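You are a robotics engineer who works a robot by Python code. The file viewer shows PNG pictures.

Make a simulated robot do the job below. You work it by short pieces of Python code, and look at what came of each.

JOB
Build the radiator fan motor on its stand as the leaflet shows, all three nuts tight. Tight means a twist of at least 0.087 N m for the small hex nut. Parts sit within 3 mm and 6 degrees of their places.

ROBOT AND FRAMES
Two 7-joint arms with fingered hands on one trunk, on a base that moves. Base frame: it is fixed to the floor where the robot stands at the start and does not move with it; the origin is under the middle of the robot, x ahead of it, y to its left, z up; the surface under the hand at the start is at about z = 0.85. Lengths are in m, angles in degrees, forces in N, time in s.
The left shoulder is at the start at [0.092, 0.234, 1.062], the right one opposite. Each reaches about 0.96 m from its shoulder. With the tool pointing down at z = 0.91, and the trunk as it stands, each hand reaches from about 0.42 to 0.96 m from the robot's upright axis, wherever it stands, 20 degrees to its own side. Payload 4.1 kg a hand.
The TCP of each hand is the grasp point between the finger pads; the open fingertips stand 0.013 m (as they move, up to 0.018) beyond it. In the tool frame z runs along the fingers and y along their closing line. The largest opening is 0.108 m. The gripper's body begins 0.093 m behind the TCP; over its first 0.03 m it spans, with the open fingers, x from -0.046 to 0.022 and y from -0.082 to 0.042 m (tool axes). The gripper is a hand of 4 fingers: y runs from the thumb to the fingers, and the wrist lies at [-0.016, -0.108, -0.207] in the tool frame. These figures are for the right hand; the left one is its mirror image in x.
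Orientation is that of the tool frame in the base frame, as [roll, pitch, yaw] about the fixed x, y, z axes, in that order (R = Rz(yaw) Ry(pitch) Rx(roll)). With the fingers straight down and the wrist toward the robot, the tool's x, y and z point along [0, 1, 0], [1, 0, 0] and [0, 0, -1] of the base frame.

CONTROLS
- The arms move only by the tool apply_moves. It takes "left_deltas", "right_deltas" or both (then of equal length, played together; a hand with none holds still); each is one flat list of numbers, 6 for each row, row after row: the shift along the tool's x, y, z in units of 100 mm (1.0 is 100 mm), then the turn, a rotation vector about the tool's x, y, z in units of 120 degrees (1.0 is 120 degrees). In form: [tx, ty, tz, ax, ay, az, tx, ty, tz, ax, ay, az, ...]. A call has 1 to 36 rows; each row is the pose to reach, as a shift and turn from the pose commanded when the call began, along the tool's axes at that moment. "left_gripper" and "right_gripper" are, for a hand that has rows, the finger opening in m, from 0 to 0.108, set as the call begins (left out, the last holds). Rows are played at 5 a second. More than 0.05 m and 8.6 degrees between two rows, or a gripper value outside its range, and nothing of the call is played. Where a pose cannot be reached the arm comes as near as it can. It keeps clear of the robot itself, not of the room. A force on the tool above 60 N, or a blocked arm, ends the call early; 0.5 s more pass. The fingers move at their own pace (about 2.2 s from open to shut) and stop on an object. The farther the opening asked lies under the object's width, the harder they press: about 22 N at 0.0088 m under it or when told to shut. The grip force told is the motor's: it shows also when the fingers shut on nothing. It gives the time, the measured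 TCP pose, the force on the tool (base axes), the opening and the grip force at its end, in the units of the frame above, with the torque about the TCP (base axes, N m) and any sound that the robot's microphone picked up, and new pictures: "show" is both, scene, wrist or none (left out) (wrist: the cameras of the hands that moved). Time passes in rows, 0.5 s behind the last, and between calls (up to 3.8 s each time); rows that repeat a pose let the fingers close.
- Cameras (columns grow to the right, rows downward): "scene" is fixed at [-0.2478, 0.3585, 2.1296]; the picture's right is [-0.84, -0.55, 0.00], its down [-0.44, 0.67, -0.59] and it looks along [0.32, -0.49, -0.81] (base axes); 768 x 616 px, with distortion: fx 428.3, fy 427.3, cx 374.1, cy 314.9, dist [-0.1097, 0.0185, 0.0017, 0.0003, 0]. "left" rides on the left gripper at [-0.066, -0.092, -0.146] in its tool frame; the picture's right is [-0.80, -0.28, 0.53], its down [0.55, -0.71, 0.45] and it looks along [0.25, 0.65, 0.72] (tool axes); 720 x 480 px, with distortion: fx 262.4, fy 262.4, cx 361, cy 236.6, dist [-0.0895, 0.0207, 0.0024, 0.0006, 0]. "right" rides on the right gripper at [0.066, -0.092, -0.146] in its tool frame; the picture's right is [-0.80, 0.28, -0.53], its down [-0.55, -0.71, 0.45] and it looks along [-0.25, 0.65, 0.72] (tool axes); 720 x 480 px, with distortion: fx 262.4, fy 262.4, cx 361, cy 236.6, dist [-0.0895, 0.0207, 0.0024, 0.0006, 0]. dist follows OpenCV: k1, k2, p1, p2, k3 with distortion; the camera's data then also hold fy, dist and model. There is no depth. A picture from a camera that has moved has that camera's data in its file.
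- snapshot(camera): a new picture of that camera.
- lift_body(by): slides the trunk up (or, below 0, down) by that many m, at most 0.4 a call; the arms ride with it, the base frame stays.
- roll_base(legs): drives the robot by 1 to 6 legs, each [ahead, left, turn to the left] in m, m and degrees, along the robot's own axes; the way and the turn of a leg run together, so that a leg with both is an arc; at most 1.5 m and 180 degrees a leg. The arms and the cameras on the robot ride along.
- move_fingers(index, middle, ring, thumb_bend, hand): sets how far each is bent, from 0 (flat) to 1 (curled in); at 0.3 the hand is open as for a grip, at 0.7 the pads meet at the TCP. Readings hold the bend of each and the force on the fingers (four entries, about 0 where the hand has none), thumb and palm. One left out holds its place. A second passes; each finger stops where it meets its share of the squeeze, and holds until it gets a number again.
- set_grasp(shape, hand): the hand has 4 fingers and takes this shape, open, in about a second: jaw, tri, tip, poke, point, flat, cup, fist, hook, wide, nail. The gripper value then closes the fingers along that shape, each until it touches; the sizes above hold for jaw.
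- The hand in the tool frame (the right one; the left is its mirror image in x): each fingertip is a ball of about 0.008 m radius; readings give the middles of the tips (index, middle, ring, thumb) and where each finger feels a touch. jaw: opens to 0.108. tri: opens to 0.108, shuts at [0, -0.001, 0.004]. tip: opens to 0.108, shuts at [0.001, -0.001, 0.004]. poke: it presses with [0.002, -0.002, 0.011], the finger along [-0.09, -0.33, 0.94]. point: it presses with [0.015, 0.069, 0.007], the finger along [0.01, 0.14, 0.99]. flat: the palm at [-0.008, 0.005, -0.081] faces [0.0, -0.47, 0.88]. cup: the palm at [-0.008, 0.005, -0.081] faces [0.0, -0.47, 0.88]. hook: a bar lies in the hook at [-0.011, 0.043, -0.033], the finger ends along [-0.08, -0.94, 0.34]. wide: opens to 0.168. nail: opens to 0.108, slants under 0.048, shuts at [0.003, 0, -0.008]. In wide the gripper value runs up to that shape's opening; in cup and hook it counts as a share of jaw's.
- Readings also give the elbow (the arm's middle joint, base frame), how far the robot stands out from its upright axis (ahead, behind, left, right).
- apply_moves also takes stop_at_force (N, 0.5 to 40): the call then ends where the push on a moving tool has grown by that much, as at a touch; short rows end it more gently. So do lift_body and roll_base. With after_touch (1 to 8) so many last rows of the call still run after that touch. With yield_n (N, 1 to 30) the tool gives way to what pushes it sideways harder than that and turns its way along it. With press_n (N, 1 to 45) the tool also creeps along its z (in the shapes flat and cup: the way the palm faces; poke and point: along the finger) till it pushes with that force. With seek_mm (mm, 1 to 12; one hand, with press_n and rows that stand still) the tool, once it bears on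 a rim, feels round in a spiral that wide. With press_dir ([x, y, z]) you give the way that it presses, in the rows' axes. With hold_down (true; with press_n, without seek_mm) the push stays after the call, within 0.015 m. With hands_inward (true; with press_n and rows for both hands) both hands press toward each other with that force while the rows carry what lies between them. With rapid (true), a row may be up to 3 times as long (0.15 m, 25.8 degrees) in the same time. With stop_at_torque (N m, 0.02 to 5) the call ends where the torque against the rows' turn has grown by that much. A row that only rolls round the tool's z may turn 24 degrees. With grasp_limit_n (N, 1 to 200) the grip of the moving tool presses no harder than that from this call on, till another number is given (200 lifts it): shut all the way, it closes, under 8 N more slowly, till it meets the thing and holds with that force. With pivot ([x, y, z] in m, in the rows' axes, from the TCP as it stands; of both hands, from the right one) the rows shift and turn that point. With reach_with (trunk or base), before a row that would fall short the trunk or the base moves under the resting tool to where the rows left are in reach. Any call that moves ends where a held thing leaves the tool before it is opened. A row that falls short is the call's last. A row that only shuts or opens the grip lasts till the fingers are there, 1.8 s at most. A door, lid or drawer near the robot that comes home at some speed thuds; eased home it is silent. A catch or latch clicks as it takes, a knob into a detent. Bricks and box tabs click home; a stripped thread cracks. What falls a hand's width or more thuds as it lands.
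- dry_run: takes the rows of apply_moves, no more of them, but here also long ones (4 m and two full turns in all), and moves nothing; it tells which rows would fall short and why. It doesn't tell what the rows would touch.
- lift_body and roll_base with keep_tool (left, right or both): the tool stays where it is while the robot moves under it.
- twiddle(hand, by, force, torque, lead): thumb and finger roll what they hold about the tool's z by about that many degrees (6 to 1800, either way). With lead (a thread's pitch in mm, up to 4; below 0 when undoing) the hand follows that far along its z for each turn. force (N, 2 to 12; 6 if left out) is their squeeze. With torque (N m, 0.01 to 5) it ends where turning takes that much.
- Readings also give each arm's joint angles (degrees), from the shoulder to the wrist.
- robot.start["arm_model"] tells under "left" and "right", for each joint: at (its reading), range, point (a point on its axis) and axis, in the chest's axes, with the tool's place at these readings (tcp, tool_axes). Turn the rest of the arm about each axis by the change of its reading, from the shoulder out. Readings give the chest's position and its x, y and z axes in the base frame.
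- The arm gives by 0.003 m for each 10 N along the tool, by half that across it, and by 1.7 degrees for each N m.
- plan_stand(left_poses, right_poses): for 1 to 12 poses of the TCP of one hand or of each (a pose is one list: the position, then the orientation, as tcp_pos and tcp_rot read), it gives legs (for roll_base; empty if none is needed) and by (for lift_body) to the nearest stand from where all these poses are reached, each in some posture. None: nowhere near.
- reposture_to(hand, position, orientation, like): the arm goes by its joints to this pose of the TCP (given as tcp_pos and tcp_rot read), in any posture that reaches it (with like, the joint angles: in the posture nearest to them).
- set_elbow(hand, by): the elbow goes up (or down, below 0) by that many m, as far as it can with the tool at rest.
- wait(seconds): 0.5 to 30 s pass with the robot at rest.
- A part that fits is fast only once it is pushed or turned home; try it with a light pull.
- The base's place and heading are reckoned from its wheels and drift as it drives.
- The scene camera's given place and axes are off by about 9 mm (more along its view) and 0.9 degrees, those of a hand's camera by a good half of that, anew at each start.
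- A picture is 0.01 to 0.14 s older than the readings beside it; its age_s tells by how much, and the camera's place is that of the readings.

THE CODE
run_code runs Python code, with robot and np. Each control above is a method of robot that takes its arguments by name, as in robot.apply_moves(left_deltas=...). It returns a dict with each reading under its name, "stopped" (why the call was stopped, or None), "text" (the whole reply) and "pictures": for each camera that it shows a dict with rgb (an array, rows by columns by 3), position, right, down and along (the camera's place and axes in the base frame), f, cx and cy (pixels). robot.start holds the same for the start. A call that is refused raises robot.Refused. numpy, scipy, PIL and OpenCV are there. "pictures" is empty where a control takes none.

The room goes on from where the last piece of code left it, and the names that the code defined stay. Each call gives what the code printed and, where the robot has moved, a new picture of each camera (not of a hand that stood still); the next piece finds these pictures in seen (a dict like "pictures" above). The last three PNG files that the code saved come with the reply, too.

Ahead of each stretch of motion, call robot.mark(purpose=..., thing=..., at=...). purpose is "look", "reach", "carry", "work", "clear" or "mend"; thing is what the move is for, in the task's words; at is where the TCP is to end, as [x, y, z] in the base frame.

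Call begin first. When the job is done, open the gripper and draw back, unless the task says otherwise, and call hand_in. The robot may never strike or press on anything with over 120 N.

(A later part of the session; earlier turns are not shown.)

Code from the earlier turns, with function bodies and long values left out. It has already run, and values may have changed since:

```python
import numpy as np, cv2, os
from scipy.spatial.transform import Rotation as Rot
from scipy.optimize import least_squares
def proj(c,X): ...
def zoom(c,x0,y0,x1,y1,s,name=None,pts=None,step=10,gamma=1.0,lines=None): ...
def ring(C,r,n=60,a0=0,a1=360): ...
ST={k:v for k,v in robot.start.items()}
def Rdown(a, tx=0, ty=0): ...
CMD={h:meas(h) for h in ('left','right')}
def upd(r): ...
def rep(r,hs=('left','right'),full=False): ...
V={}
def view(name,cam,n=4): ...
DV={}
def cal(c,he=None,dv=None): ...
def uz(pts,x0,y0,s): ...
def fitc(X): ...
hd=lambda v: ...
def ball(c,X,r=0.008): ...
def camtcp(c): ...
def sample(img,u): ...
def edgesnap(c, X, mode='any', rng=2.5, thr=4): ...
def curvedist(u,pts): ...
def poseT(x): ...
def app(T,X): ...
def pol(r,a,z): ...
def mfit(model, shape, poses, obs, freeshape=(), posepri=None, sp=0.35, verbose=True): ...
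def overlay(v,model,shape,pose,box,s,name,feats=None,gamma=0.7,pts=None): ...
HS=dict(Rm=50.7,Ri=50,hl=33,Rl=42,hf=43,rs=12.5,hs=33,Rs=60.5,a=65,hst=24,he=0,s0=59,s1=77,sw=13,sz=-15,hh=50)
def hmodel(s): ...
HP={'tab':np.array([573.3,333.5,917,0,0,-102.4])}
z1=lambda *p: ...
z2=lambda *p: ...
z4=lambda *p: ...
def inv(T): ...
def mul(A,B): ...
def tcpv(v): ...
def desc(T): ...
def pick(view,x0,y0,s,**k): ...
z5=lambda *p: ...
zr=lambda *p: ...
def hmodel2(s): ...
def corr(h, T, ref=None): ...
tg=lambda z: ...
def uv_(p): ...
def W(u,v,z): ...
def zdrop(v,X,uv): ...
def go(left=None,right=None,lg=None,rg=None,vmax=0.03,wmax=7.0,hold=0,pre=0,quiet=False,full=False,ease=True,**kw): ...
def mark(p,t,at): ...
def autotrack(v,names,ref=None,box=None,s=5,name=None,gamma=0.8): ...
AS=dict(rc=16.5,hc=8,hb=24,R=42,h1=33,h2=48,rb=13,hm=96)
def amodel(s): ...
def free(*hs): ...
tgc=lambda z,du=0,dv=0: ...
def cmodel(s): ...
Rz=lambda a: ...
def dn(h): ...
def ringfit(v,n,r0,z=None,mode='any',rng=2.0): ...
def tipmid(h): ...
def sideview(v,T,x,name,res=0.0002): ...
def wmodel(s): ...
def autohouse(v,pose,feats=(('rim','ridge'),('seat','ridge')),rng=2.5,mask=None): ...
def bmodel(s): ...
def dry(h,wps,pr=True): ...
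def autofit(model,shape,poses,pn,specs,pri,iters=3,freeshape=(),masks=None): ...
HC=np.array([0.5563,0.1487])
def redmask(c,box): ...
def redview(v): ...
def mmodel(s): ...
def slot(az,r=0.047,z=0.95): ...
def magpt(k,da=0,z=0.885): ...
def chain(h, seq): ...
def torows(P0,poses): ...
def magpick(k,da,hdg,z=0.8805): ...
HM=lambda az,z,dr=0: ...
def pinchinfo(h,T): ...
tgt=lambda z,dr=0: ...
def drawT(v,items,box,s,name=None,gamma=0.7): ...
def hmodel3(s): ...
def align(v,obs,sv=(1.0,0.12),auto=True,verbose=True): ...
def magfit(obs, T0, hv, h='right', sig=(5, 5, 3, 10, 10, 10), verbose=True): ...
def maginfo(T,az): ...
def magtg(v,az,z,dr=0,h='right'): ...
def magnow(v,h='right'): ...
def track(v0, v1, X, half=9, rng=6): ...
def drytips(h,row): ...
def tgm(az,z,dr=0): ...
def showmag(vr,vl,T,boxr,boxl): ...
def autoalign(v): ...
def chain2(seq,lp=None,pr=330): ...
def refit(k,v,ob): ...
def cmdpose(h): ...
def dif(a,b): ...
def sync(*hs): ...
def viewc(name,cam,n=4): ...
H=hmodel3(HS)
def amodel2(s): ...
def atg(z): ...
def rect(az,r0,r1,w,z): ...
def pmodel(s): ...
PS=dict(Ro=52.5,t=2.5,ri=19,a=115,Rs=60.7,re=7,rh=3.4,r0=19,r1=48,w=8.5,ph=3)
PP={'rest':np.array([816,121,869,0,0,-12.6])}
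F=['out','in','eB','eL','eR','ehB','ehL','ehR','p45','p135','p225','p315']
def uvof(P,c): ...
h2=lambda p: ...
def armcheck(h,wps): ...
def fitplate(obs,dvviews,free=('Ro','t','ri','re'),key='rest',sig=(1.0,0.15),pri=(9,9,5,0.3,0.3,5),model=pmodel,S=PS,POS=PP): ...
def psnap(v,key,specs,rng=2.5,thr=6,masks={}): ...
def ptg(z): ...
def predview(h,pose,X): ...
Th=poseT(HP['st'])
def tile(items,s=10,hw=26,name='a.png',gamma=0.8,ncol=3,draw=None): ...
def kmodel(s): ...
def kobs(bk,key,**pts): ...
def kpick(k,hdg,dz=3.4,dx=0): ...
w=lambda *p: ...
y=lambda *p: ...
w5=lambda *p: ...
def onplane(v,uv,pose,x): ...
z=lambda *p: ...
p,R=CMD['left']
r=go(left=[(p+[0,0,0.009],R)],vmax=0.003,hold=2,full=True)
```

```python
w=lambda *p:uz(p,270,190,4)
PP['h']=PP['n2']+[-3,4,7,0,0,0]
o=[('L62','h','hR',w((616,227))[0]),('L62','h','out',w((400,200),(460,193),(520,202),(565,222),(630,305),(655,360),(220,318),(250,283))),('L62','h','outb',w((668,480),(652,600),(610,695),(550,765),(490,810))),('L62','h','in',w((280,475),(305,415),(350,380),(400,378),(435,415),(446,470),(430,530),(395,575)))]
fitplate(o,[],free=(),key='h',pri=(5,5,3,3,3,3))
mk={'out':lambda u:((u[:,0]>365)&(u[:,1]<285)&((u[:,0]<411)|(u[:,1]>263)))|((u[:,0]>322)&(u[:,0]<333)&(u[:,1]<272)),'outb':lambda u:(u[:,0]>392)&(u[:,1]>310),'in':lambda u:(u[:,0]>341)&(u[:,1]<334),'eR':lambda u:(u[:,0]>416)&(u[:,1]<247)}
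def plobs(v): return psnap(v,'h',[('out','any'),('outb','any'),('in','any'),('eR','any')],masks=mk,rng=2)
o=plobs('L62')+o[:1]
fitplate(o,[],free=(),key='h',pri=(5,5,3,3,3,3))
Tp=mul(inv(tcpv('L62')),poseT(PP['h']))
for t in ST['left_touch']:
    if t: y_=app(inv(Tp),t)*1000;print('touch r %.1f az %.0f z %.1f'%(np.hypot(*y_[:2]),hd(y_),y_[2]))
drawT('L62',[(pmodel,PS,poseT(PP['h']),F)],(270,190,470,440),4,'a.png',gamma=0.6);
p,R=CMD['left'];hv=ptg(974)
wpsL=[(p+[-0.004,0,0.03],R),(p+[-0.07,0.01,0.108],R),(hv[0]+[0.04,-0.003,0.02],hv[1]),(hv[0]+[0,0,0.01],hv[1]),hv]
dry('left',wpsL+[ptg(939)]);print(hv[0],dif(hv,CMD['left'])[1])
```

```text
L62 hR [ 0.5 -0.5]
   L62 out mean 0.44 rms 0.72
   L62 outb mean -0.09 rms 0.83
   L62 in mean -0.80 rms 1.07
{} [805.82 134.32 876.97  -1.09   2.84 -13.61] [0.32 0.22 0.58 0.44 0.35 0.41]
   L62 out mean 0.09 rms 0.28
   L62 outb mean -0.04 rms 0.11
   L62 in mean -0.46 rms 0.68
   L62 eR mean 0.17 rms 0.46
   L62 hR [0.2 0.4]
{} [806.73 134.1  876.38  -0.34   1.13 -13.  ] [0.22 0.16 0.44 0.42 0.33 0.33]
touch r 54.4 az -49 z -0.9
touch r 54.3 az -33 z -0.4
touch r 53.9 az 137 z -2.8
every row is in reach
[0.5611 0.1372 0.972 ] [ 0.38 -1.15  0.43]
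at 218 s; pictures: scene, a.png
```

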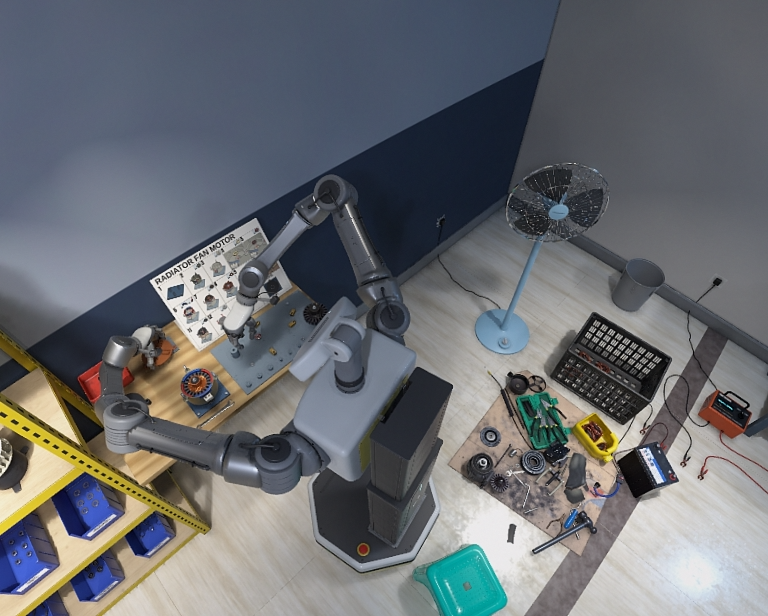

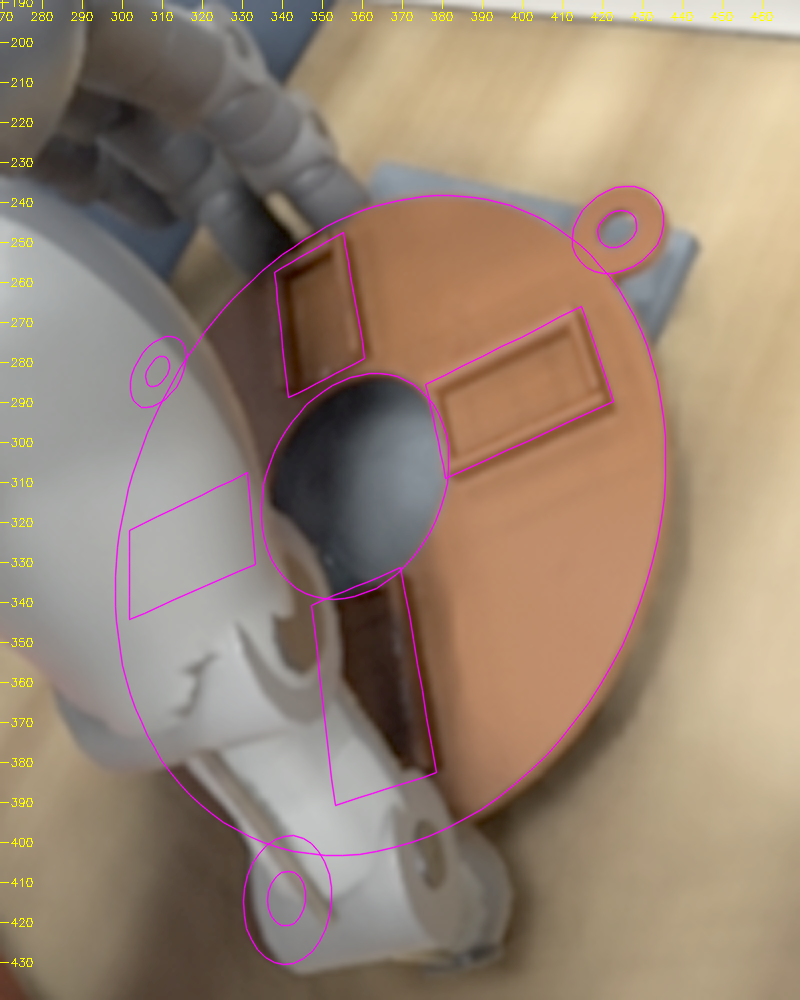

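```python
pk,Rk=kpick('br1',169.6-90-3);hvR=pk+[0,0,0.03]
mark('carry','brush plate',hv[0])
r=go(left=wpsL,right=[(hvR+[0.005,0.012,0.04],Rdown(79)),(hvR,Rk)],rg=0.03,vmax=0.02,full=True,hold=1)
viewc('L63','left');viewc('R63','right')
T=mul(tcpv('L63'),Tp)
drawT('L63',[(pmodel,PS,T,F[:8]),(hmodel3,HS,Th,['studA','studB','studC','earA','earB','rim'])],(290,210,480,430),5,'a.png',gamma=0.6);
drawT('R63',[(pmodel,PS,T,F[:8]),(hmodel3,HS,Th,['studA','studB','studC','earA','rim'])],(410,60,570,200),6,'b.png',gamma=0.6);
```

```text
t 223.0 stopped: None
  > left joints allow a turn about the tool's z of: [350.0, 0.0]
  > right joints allow a turn about the tool's z of: [10.0, -360.0]
left [0.5603, 0.1381, 0.9734] [174.6, -1.1, 39.3] F [0.6, 0.4, -0.6] T [0.0, -0.03, 0.03] open 0.1056 grip 4.1
   tips [[-0.0094, 0.0459, 0.0037], [0.0095, 0.0482, 0.0033], [0.0284, 0.071, -0.0051], [0.0093, -0.0725, -0.0048]] ff [2.4, 1.8, 0.1, 0.0, 4.1, 0.0] bend [0.42, 0.4, 0.25, 0.0] 
   q [121.3, 66.4, -139.4, 115.6, -45.6, 4.2, 154.5] elbow [0.3281, 0.4561, 1.3708]
right [0.4714, -0.0946, 0.8982] [-179.7, -0.2, 166.9] F [0.3, 0.2, -0.3] T [-0.01, 0.02, 0.0] open 0.0284 grip 0.1
   tips [[0.0005, 0.0217, 0.0048], [-0.0094, -0.0039, -0.0512], [-0.0272, -0.0081, -0.0582], [-0.0015, -0.0227, 0.0031]] ff [0.0, 0.0, 0.0, 0.1, 0.0, 0.0] bend [0.58, 0.93, 0.95, 0.59] 
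   q [109.6, 61.1, -133.4, 121.1, -37.9, 7.4, 125.5] elbow [0.3747, -0.4472, 1.3206]
   meas-cmd mm [-0.8  0.9  1.4] deg [ 0.01  0.04 -0.13] meanF None touch [[-0.007, 0.0401, 0.0027], [0.0093, 0.0423, 0.0028], None, [0.0092, -0.0663, -0.0052]]
   meas-cmd mm [-0.4  0.9  1. ] deg [-0.25  0.26  0.3 ] meanF None touch None
at 223 s; pictures: scene, right, left, a.png, b.png
```

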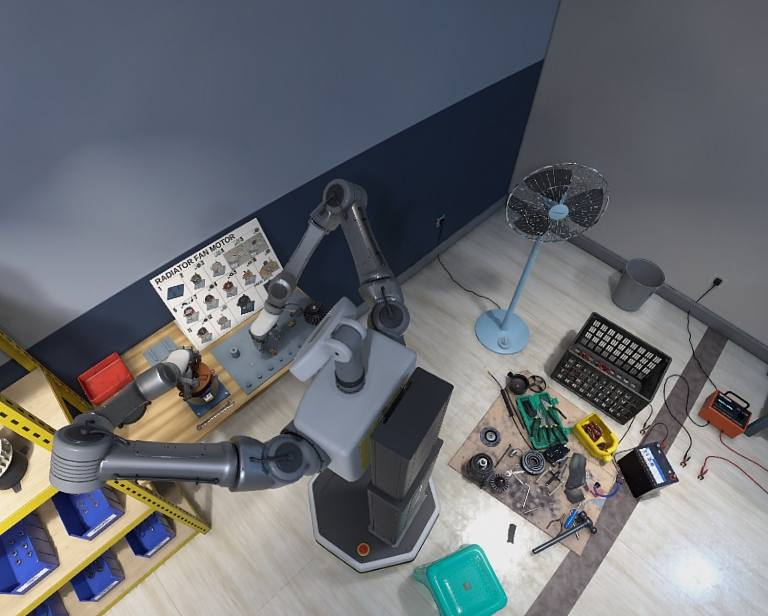

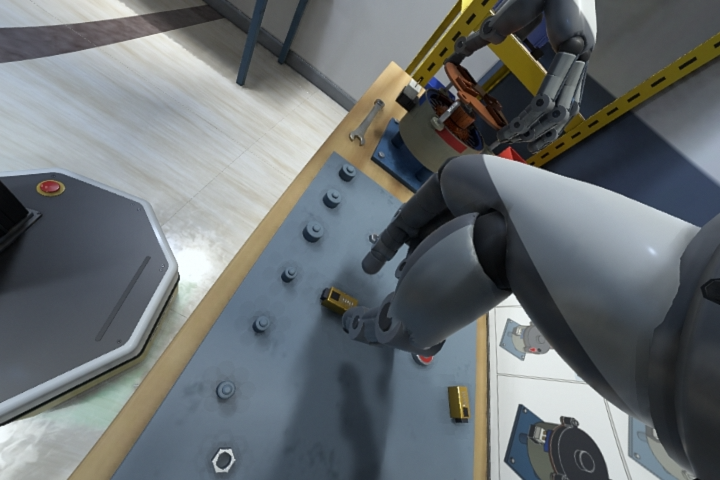

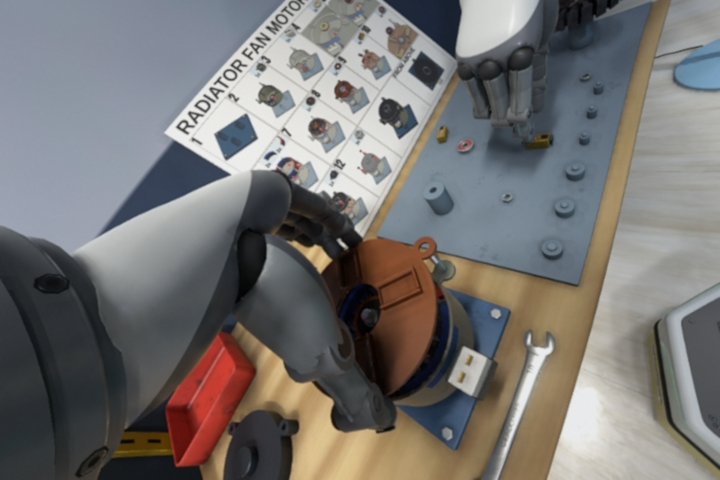

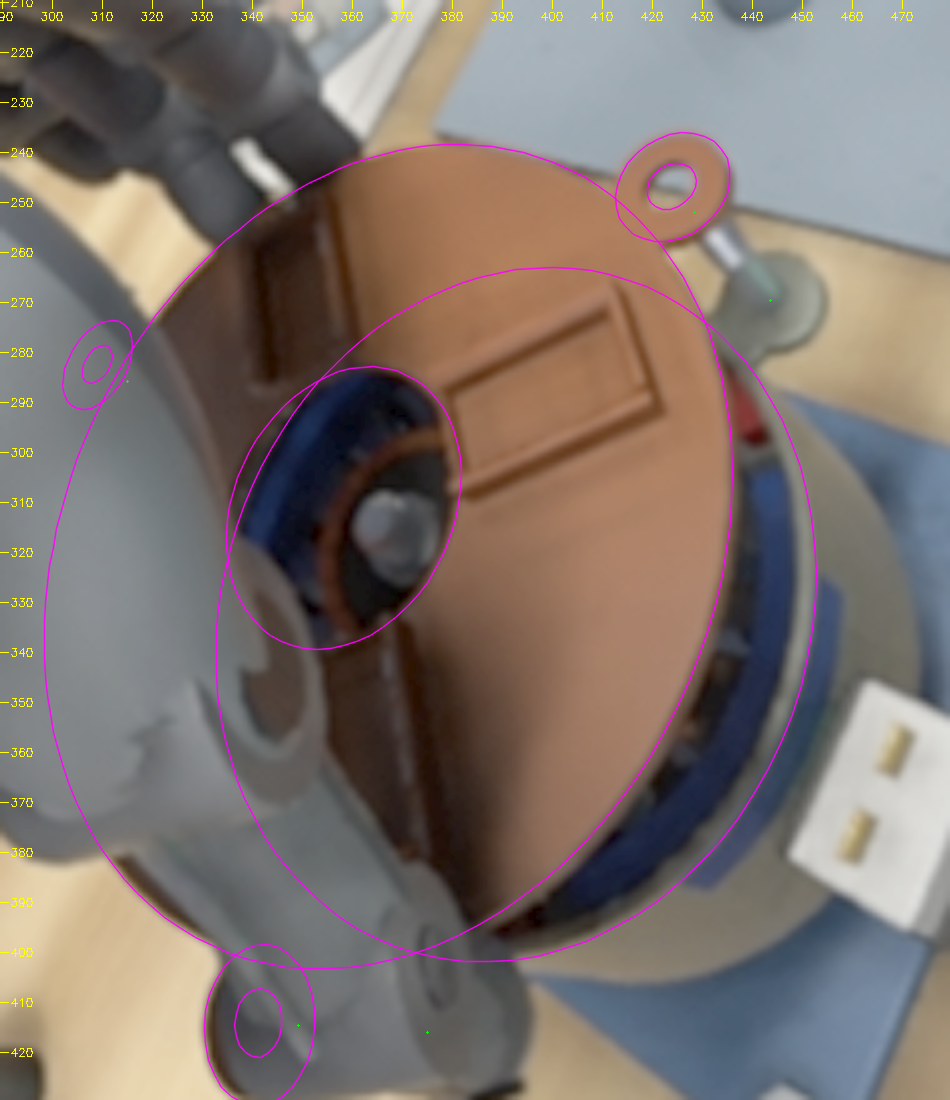

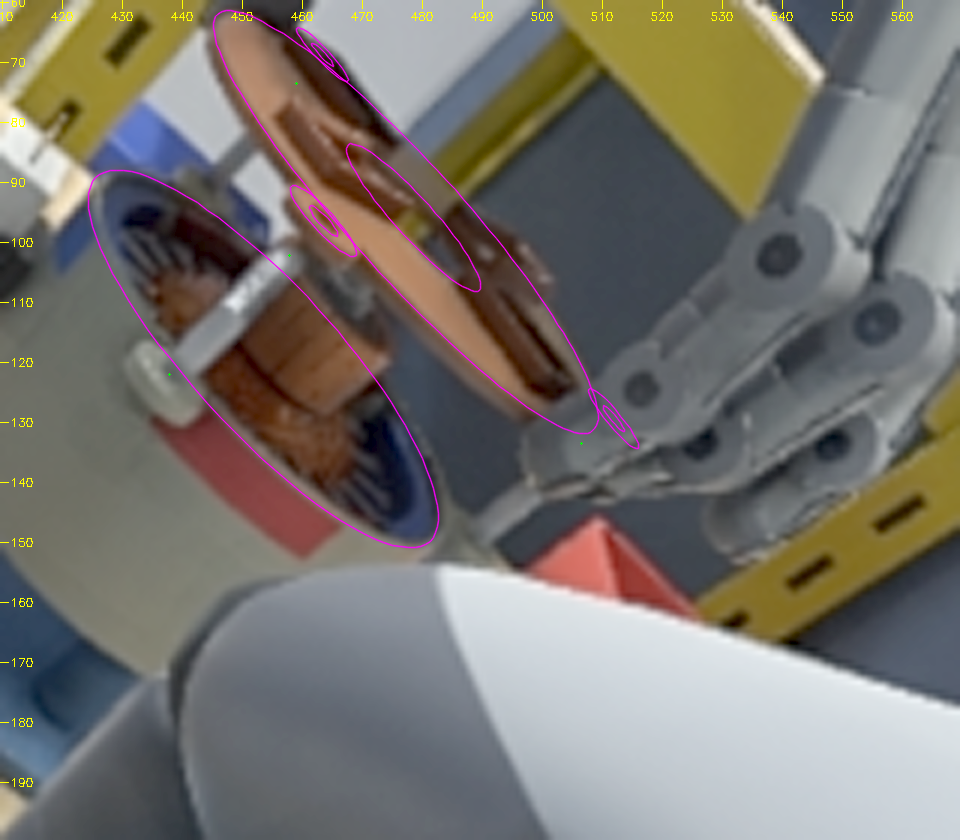

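```python
T2=poseT([HC[0]*1000,HC[1]*1000,963.0,0,0,0]);A2=amodel2(AS);c=cal('L63')
stud=lambda k:app(Th,np.array([H[k],H[k]-[0,0,28]])/1000)
zoom(V['L63'],340,225,490,345,7,'a.png',gamma=0.6,pts=[proj(c,T2[0])],lines=[proj(c,app(T2,A2['com']/1000)),proj(c,stud('studA')),proj(c,app(Th,ring(H['earA'],8,30)/1000))])
c=cal('R63');zoom(V['R63'],420,55,530,160,9,'b.png',gamma=0.55,lines=[proj(c,stud(k)) for k in ('studA','studB','studC')]+[proj(c,app(T2,A2['com']/1000))]);
```

```text
at 223 s; pictures: a.png, b.png
```

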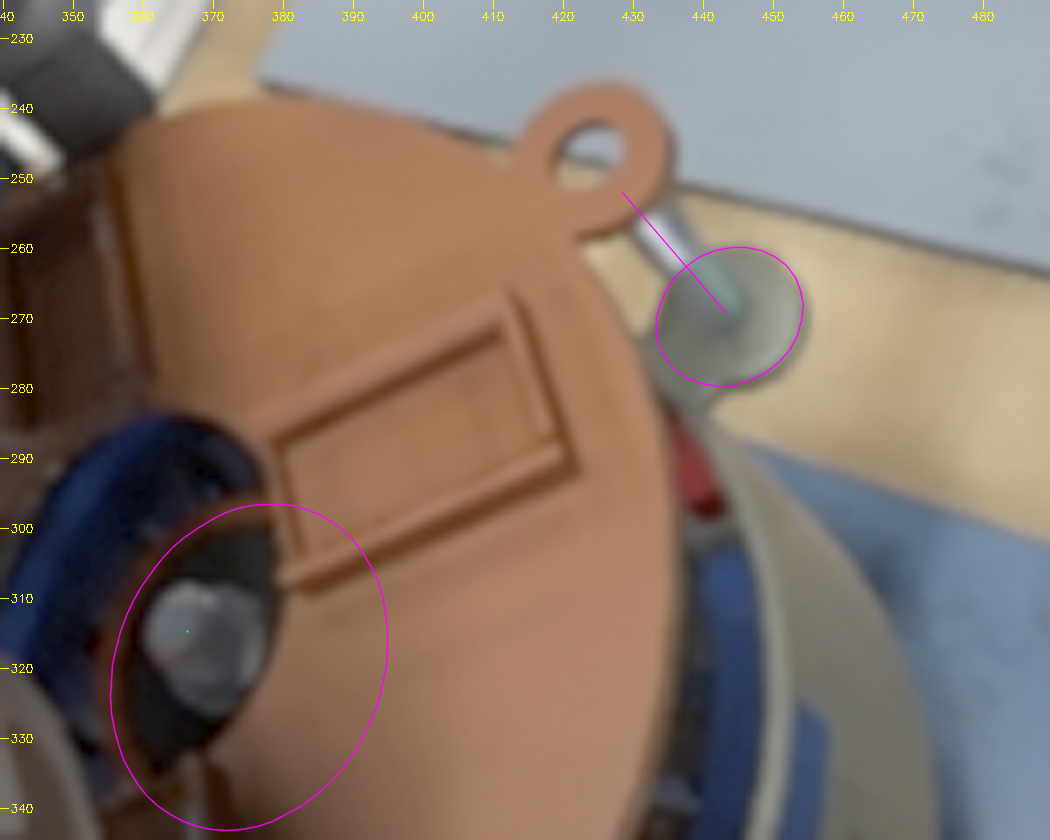

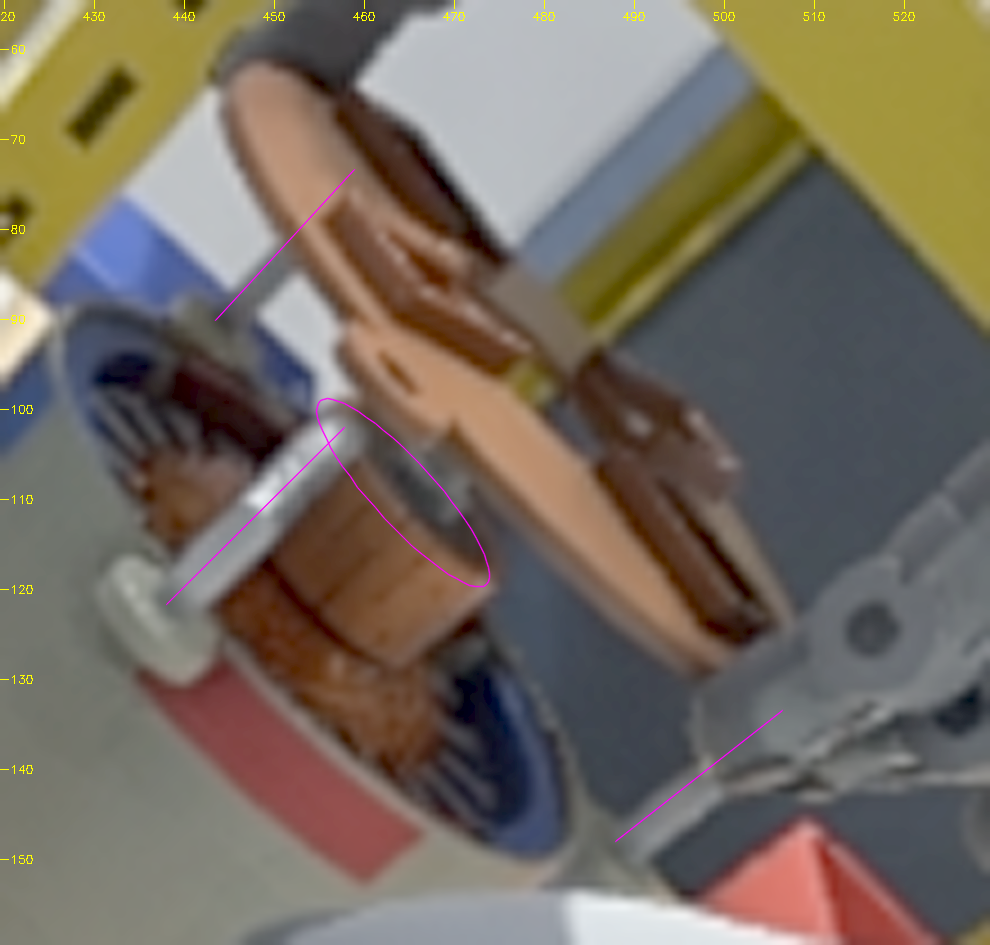

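```python
def hmodel4(s):
    M=hmodel3(s)
    for k in 'ABC':
        M['ax'+k]=np.linspace(M['stud'+k]+[0,0,5],M['stud'+k]-[0,0,33],10);M['er'+k]=ring(M['ear'+k],8,30)
    M['com']=ring((0,0,s.get('zcom',15.6)),16.9,60);M['shaft']=np.array([0,0,s.get('zcom',15.6)+10.0])
    M['magi']=ring((0,0,-0.3),44.4,120)
    return M
def joint(obs,items,dvviews,sig=(0.8,0.15),apply=True):
    # items: key->(model,shape,poses,pri)
    ks=list(items);x0=np.r_[np.concatenate([items[k][2][k] for k in ks]),np.concatenate([DV.get(v,np.zeros(6)) for v in dvviews]) if dvviews else []];n=6*len(ks)
    Ms={k:items[k][0](items[k][1]) for k in ks}
    def res(x,det=False):
        out=[];cams={v:cal(V[v],None,x[n+6*dvviews.index(v):n+6+6*dvviews.index(v)]) if v in dvviews else cal(v) for v in set(o[0] for o in obs)}
        Ts={k:poseT(x[6*i:6*i+6]) for i,k in enumerate(ks)}
        for v,k,f,uv in obs:
            u=proj(cams[v],app(Ts[k],Ms[k][f]/1000));uv=np.array(uv,float)
            if u.ndim==1:e=u-uv.ravel();w_=1
            else: e=curvedist(u,uv.reshape(-1,2));w_=min(1,np.sqrt(8/len(e)))
            if det: print('  ',v,k,f,np.round(e,1) if len(e)<3 else 'n %d mean %.2f rms %.2f'%(len(e),e.mean(),np.sqrt((e**2).mean())))
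            e=e/0.35;out.append(w_*np.sign(e)*np.sqrt(8*(np.sqrt(1+e*e/4)-1)+1e-18))
        for i,k in enumerate(ks): out.append((x[6*i:6*i+6]-x0[6*i:6*i+6])/np.array(items[k][3]))
        out.append((x[n:]-x0[n:])/np.tile([sig[0]]*3+[sig[1]]*3,len(dvviews)))
        return np.concatenate(out)
    s=least_squares(res,x0,x_scale='jac');sd=np.sqrt(np.diag(np.linalg.pinv(s.jac.T@s.jac)));res(s.x,True);out={}
    for i,k in enumerate(ks): out[k]=s.x[6*i:6*i+6];print(k,np.round(out[k],2),'+-',np.round(sd[6*i:6*i+6],2))
    for i,v in enumerate(dvviews):
        d=s.x[n+6*i:n+6+6*i];print(v,np.round(d,2))
        if apply: DV[v]=d
    return out
def T2x(T):
    h=hd(T[1][:,0]);rv=Rot.from_matrix(T[1]@Rz(-h)).as_rotvec();return np.r_[T[0]*1000,np.degrees(rv[:2]),h]
PP['h']=T2x(mul(tcpv('L63'),Tp));print(PP['h'],dif(poseT(PP['h']),mul(tcpv('L63'),Tp)))
a=lambda *p:uz(p,340,225,7);b=lambda *p:uz(p,420,55,9)
oh=[('R63','st','axA',b((185,590),(343,430))),('R63','st','axB',b((233,315),(297,249))),('R63','st','axC',b((637,846),(712,785))),('R63','st','com',b((365,455),(400,510),(450,568),(495,590),(497,555))),
('R63','st','rim',b((58,370),(70,320),(110,305),(75,430),(150,545),(260,680),(420,822),(520,868),(570,830),(565,770))),
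('L63','st','axA',a((655,225),(722,305))),('L63','st','erA',a((690,262),(740,246),(790,266),(808,315),(780,370))),('L63','st','shaft',a((178,625))[0]),('L63','st','com',a((98,660),(110,590),(150,530),(215,497),(255,492),(110,735))),
('L63','st','rim',a((722,440),(755,520),(775,620),(778,720),(765,830)))]
op=plobs('L63')+[('L63','h','hR',a((588,156))[0]),('R63','h','hR',b((398,372))[0]),('R63','h','outb',b((222,110),(250,190),(300,265),(480,478),(560,558),(640,632),(700,675))),('R63','h','out',b((255,60),(740,510),(790,605)))]
out=joint(oh+op,{'st':(hmodel4,HS,HP,(0.5,0.5,0.3,0.1,0.1,0.6)),'h':(pmodel,PS,PP,(2,2,2,1,1,1))},['L63','R63'])
```

```text
[556.3 148.7 974.    0.   -0.  -12.6] (array([0., 0., 0.]), array([0., 0., 0.]))
   R63 st axA [-0.3 -0.1]
   R63 st axB [0.9 0.6]
   R63 st axC [-0.3 -0.1]
   R63 st com n 5 mean -0.47 rms 0.82
   R63 st rim n 10 mean -0.21 rms 0.53
   L63 st axA [-0.2 -0. ]
   L63 st erA n 5 mean 0.30 rms 0.54
   L63 st shaft [-0.  -0.9]
   L63 st com n 6 mean 0.67 rms 1.03
   L63 st rim n 5 mean 0.01 rms 0.34
   L63 h out n 23 mean 0.21 rms 0.50
   L63 h outb n 11 mean -0.04 rms 0.15
   L63 h in n 28 mean -0.42 rms 1.02
   L63 h eR n 12 mean 0.01 rms 0.41
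   L63 h hR [0.2 0.1]
   R63 h hR [ 0.2 -0.1]
   R63 h outb n 7 mean -0.06 rms 0.22
   R63 h out n 3 mean 0.06 rms 0.26
st [556.72 148.3  937.27   0.03  -0.   165.96] +- [0.39 0.4  0.27 0.09 0.09 0.18]
h [555.79 149.44 973.48  -0.21   0.18 -12.71] +- [0.4  0.42 0.34 0.23 0.17 0.22]
L63 [-0.19  0.37 -1.2  -0.11 -0.01  0.24]
R63 [-0.81  0.55 -0.64 -0.06  0.03  0.  ]
at 223 s; pictures: none, as the robot has not moved
```

```python
a=lambda *p:uz(p,365,105,9);b=lambda *p:uz(p,240,220,6)
o2=[('L54','st','studA',a((763,112))[0]),('L54','st','studB',a((468,843))[0]),('L54','st','studC',a((65,482))[0]),('L54','st','axA',a((822,268),(790,180))),('L54','st','axB',a((552,975),(505,900))),('L54','st','axC',a((150,595),(100,530))),
('R52','st','studA',b((198,250))[0]),('R52','st','studC',b((752,1018))[0]),('R52','st','axA',b((135,338))),('R52','st','axC',b((640,1017))),('R53','st','studA',b((300,100))[0]),('R53','st','axA',b((207,228))),('R53','st','axC',b((800,1008),(950,1008)))]
for v in ('L54','R52','R53'):
    u=edgesnap(cal(v),app(Th,ring((0,0,0),51.8,120)/1000),'ridge',1.5,25 if v[0]=='R' else 10)
    if v[0]=='R': u=u[(u[:,0]<335)|(u[:,1]>365)]
    o2.append((v,'st','rim',u))
out2=joint(o2,{'st':(hmodel4,HS,HP,(0.5,0.5,0.3,0.1,0.1,1.5))},['L54','R52','R53'],apply=False)
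out=joint(oh+op+o2,{'st':(hmodel4,HS,HP,(0.5,0.5,0.3,0.1,0.1,1.5)),'h':(pmodel,PS,PP,(2,2,2,1,1,1))},['L63','R63','L54','R52','R53'])
```

```text
L54 st studA [-0.4 -0.2]
   L54 st studB [-0.4 -0.5]
   L54 st studC [-0.5 -1. ]
   L54 st axA [-0.2 -0.4]
   L54 st axB [0.5 0.1]
   L54 st axC [0.4 0.4]
   R52 st studA [ 0.7 -0.2]
   R52 st studC [ 0.2 -0.7]
   R52 st axA [0.3]
   R52 st axC [-0.1]
   R53 st studA [0.7 0.1]
   R53 st axA [0.6]
   R53 st axC [ 0.4 -0.4]
   L54 st rim n 93 mean -0.07 rms 0.63
   R52 st rim n 54 mean -0.13 rms 0.31
   R53 st rim n 22 mean -0.12 rms 0.22
st [556.62 148.4  937.01   0.08   0.06 166.8 ] +- [0.35 0.35 0.26 0.09 0.09 0.15]
L54 [-0.52  0.74 -0.73 -0.11 -0.13  0.  ]
R52 [-0.66 -0.42 -0.41 -0.18 -0.1   0.09]
R53 [-0.25  0.09 -0.04 -0.17 -0.06  0.08]
   R63 st axA [0.1 0.3]
   R63 st axB [0.5 0.3]
   R63 st axC [-0.5 -0.3]
   R63 st com n 5 mean -0.45 rms 0.81
   R63 st rim n 10 mean -0.25 rms 0.55
   L63 st axA [-0.2 -0. ]
   L63 st erA n 5 mean 0.33 rms 0.63
   L63 st shaft [-0.1 -0.9]
   L63 st com n 6 mean 0.65 rms 1.03
   L63 st rim n 5 mean -0.03 rms 0.35
   L63 h out n 23 mean 0.21 rms 0.50
   L63 h outb n 11 mean -0.04 rms 0.15
   L63 h in n 28 mean -0.40 rms 1.02
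   L63 h eR n 12 mean 0.01 rms 0.41
   L63 h hR [0.3 0.1]
   R63 h hR [0.4 0. ]
   R63 h outb n 7 mean -0.06 rms 0.21
   R63 h out n 3 mean 0.07 rms 0.29
   L54 st studA [-0.3 -0.1]
   L54 st studB [-0.7 -0.5]
   L54 st studC [-0.4 -1.2]
   L54 st axA [-0.1 -0.3]
   L54 st axB [ 0.3 -0.1]
   L54 st axC [0.6 0.6]
   R52 st studA [ 0.9 -0.5]
   R52 st studC [-0.1 -0.6]
   R52 st axA [0.3]
   R52 st axC [-0.]
   R53 st studA [ 0.7 -0.1]
   R53 st axA [0.5]
   R53 st axC [ 0.5 -0.4]
   L54 st rim n 93 mean -0.04 rms 0.61
   R52 st rim n 54 mean -0.10 rms 0.30
   R53 st rim n 22 mean -0.10 rms 0.24
st [556.55 148.33 937.06   0.12   0.04 166.46] +- [0.3  0.31 0.24 0.09 0.09 0.12]
h [555.69 149.46 973.18  -0.27   0.23 -12.48] +- [0.33 0.34 0.32 0.23 0.17 0.22]
L63 [-0.17  0.37 -1.59 -0.23 -0.01  0.5 ]
R63 [-0.62  0.75 -0.92 -0.05  0.09  0.04]
L54 [-0.32  0.79 -0.58 -0.1  -0.14 -0.11]
R52 [-0.74 -0.5  -0.43 -0.19 -0.07 -0.03]
R53 [-0.29 -0.01  0.25 -0.2  -0.08  0.02]
at 223 s; pictures: none, as the robot has not moved
```

```python
HP['st']=np.array([556.55,148.35,937.0,0,0,166.45]);HC=HP['st'][:2]/1000;Th=poseT(HP['st']);PP['h']=out['h']
Tp=mul(inv(CMD['left']),poseT(PP['h']))
def ptg(z): return mul(poseT([HC[0]*1000,HC[1]*1000,z,0,0,HP['st'][5]-180]),inv(Tp))
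print(dif(ptg(973.2),CMD['left']));dry('left',[ptg(971),ptg(962),ptg(939)])
mark('carry','brush plate',ptg(940)[0])
r=go(left=[ptg(971.5),ptg(970),ptg(961)],vmax=0.0014,wmax=0.6,stop_at_force=2.5,full=True,ease=False)
if r['stopped']: sync('left')
viewc('L64','left');viewc('R64','right');DV['L64']=DV['L63'];DV['R64']=DV['R63']
T=mul(CMD['left'],Tp);print(T2x(T))
drawT('L64',[(pmodel,PS,T,F[:8]),(hmodel4,HS,Th,['axA','rim'])],(290,210,480,430),5,'a.png',gamma=0.6);
drawT('R64',[(pmodel,PS,T,['out']),(hmodel4,HS,Th,['studA','studB','studC'])],(420,55,530,160),9,'b.png',gamma=0.55);
```

```text
(array([ 0.63, -1.2 , -0.02]), array([ 0.27, -0.23, -1.07]))
every row is in reach
t 225.4 stopped: stopped in row 9 (left hand): the force on the tool changed by as much as was asked; the commanded pose now lies on the row's line, as far along as the tool got
  > left joints allow a turn about the tool's z of: [350.0, 0.0]
  > stopped in row 9 (left hand): the force on the tool changed by as much as was asked; the commanded pose now lies on the row's line, as far along as the tool got
left [0.5617, 0.1357, 0.9635] [174.6, -1.6, 38.4] F [-1.4, 0.0, 0.7] T [0.05, 0.01, 0.06] open 0.1054 grip 4.8
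   tips [[-0.0094, 0.0459, 0.0037], [0.0095, 0.0482, 0.0033], [0.0284, 0.071, -0.0051], [0.0093, -0.0725, -0.0048]] ff [2.5, 1.5, 0.0, 0.1, 5.7, 0.0] bend [0.42, 0.41, 0.25, 0.0] 
   q [120.0, 65.7, -139.1, 115.2, -45.8, 3.4, 153.6] elbow [0.3321, 0.4552, 1.3672]
   meas-cmd mm [0. 0. 0.] deg [0. 0. 0.] meanF None touch [[-0.0064, 0.0411, 0.0041], [0.0082, 0.0421, 0.0031], None, [0.0092, -0.0664, -0.0058]]
[556.447  148.3322 964.8758  -0.0155  -0.0045 -13.5538]
at 225 s; pictures: scene, left, a.png, b.png
```

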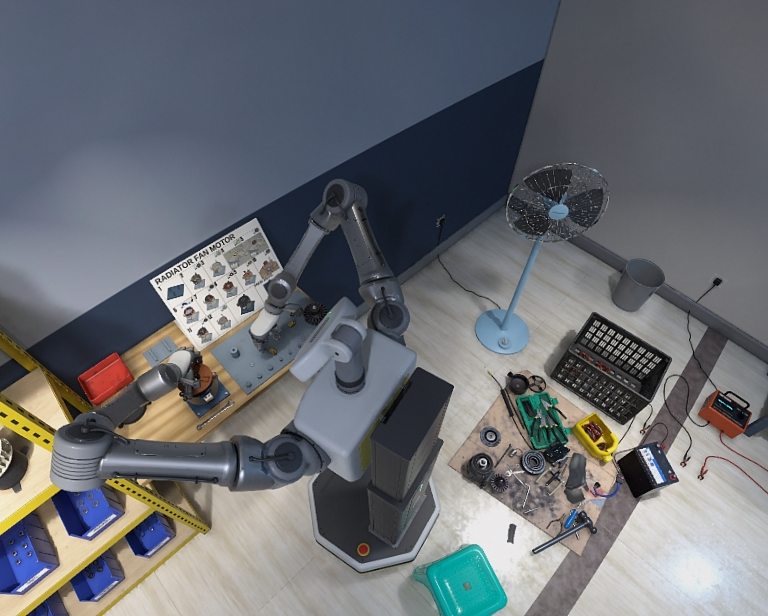

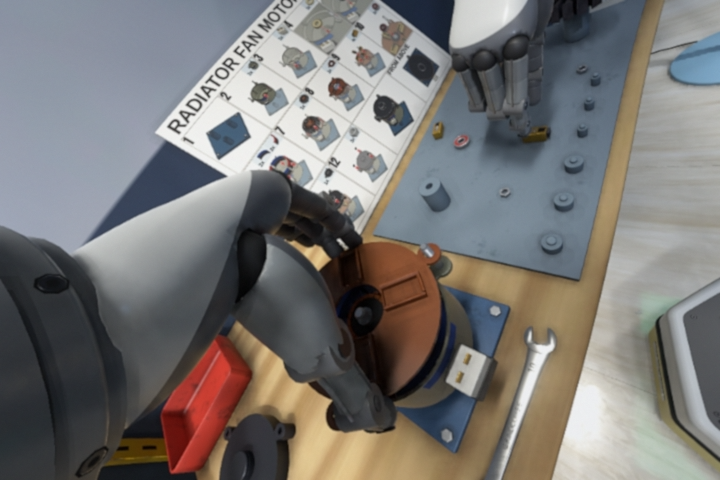

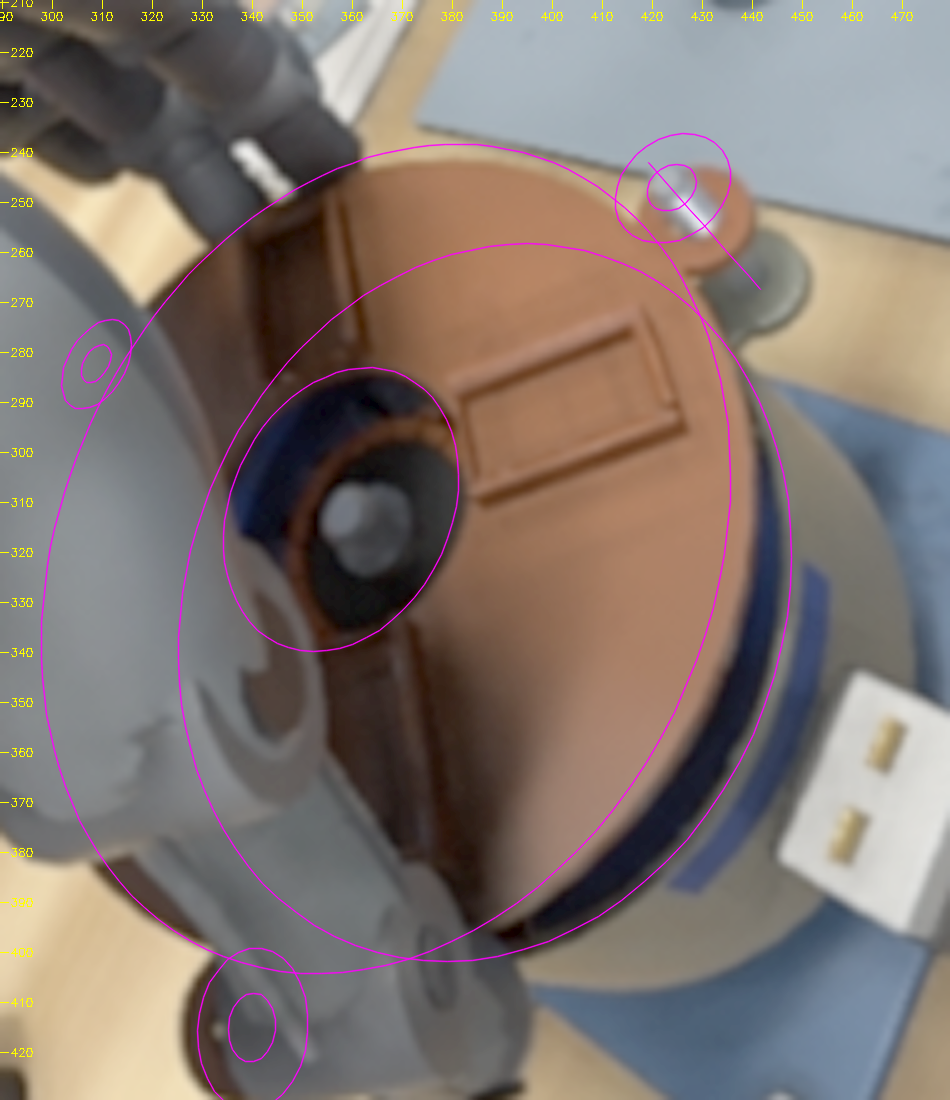

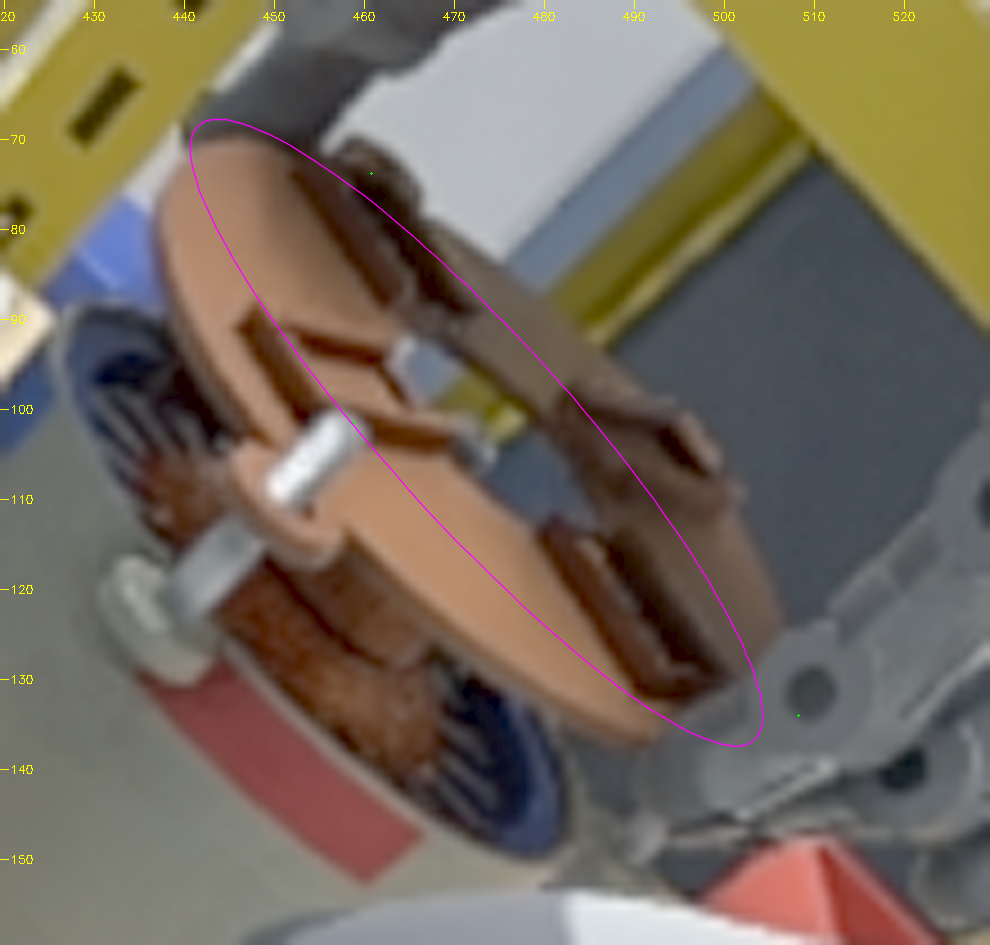

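```python
zoom(V['L64'],295,225,455,440,5,'a.png',gamma=0.45)
zoom(V['R64'],430,60,520,155,11,'b.png',gamma=0.5);
view('S64','scene',8);zoom(V['S64'],175,350,230,405,16,'c.png',gamma=0.6);
```

```text
at 225 s; pictures: a.png, b.png, c.png
```

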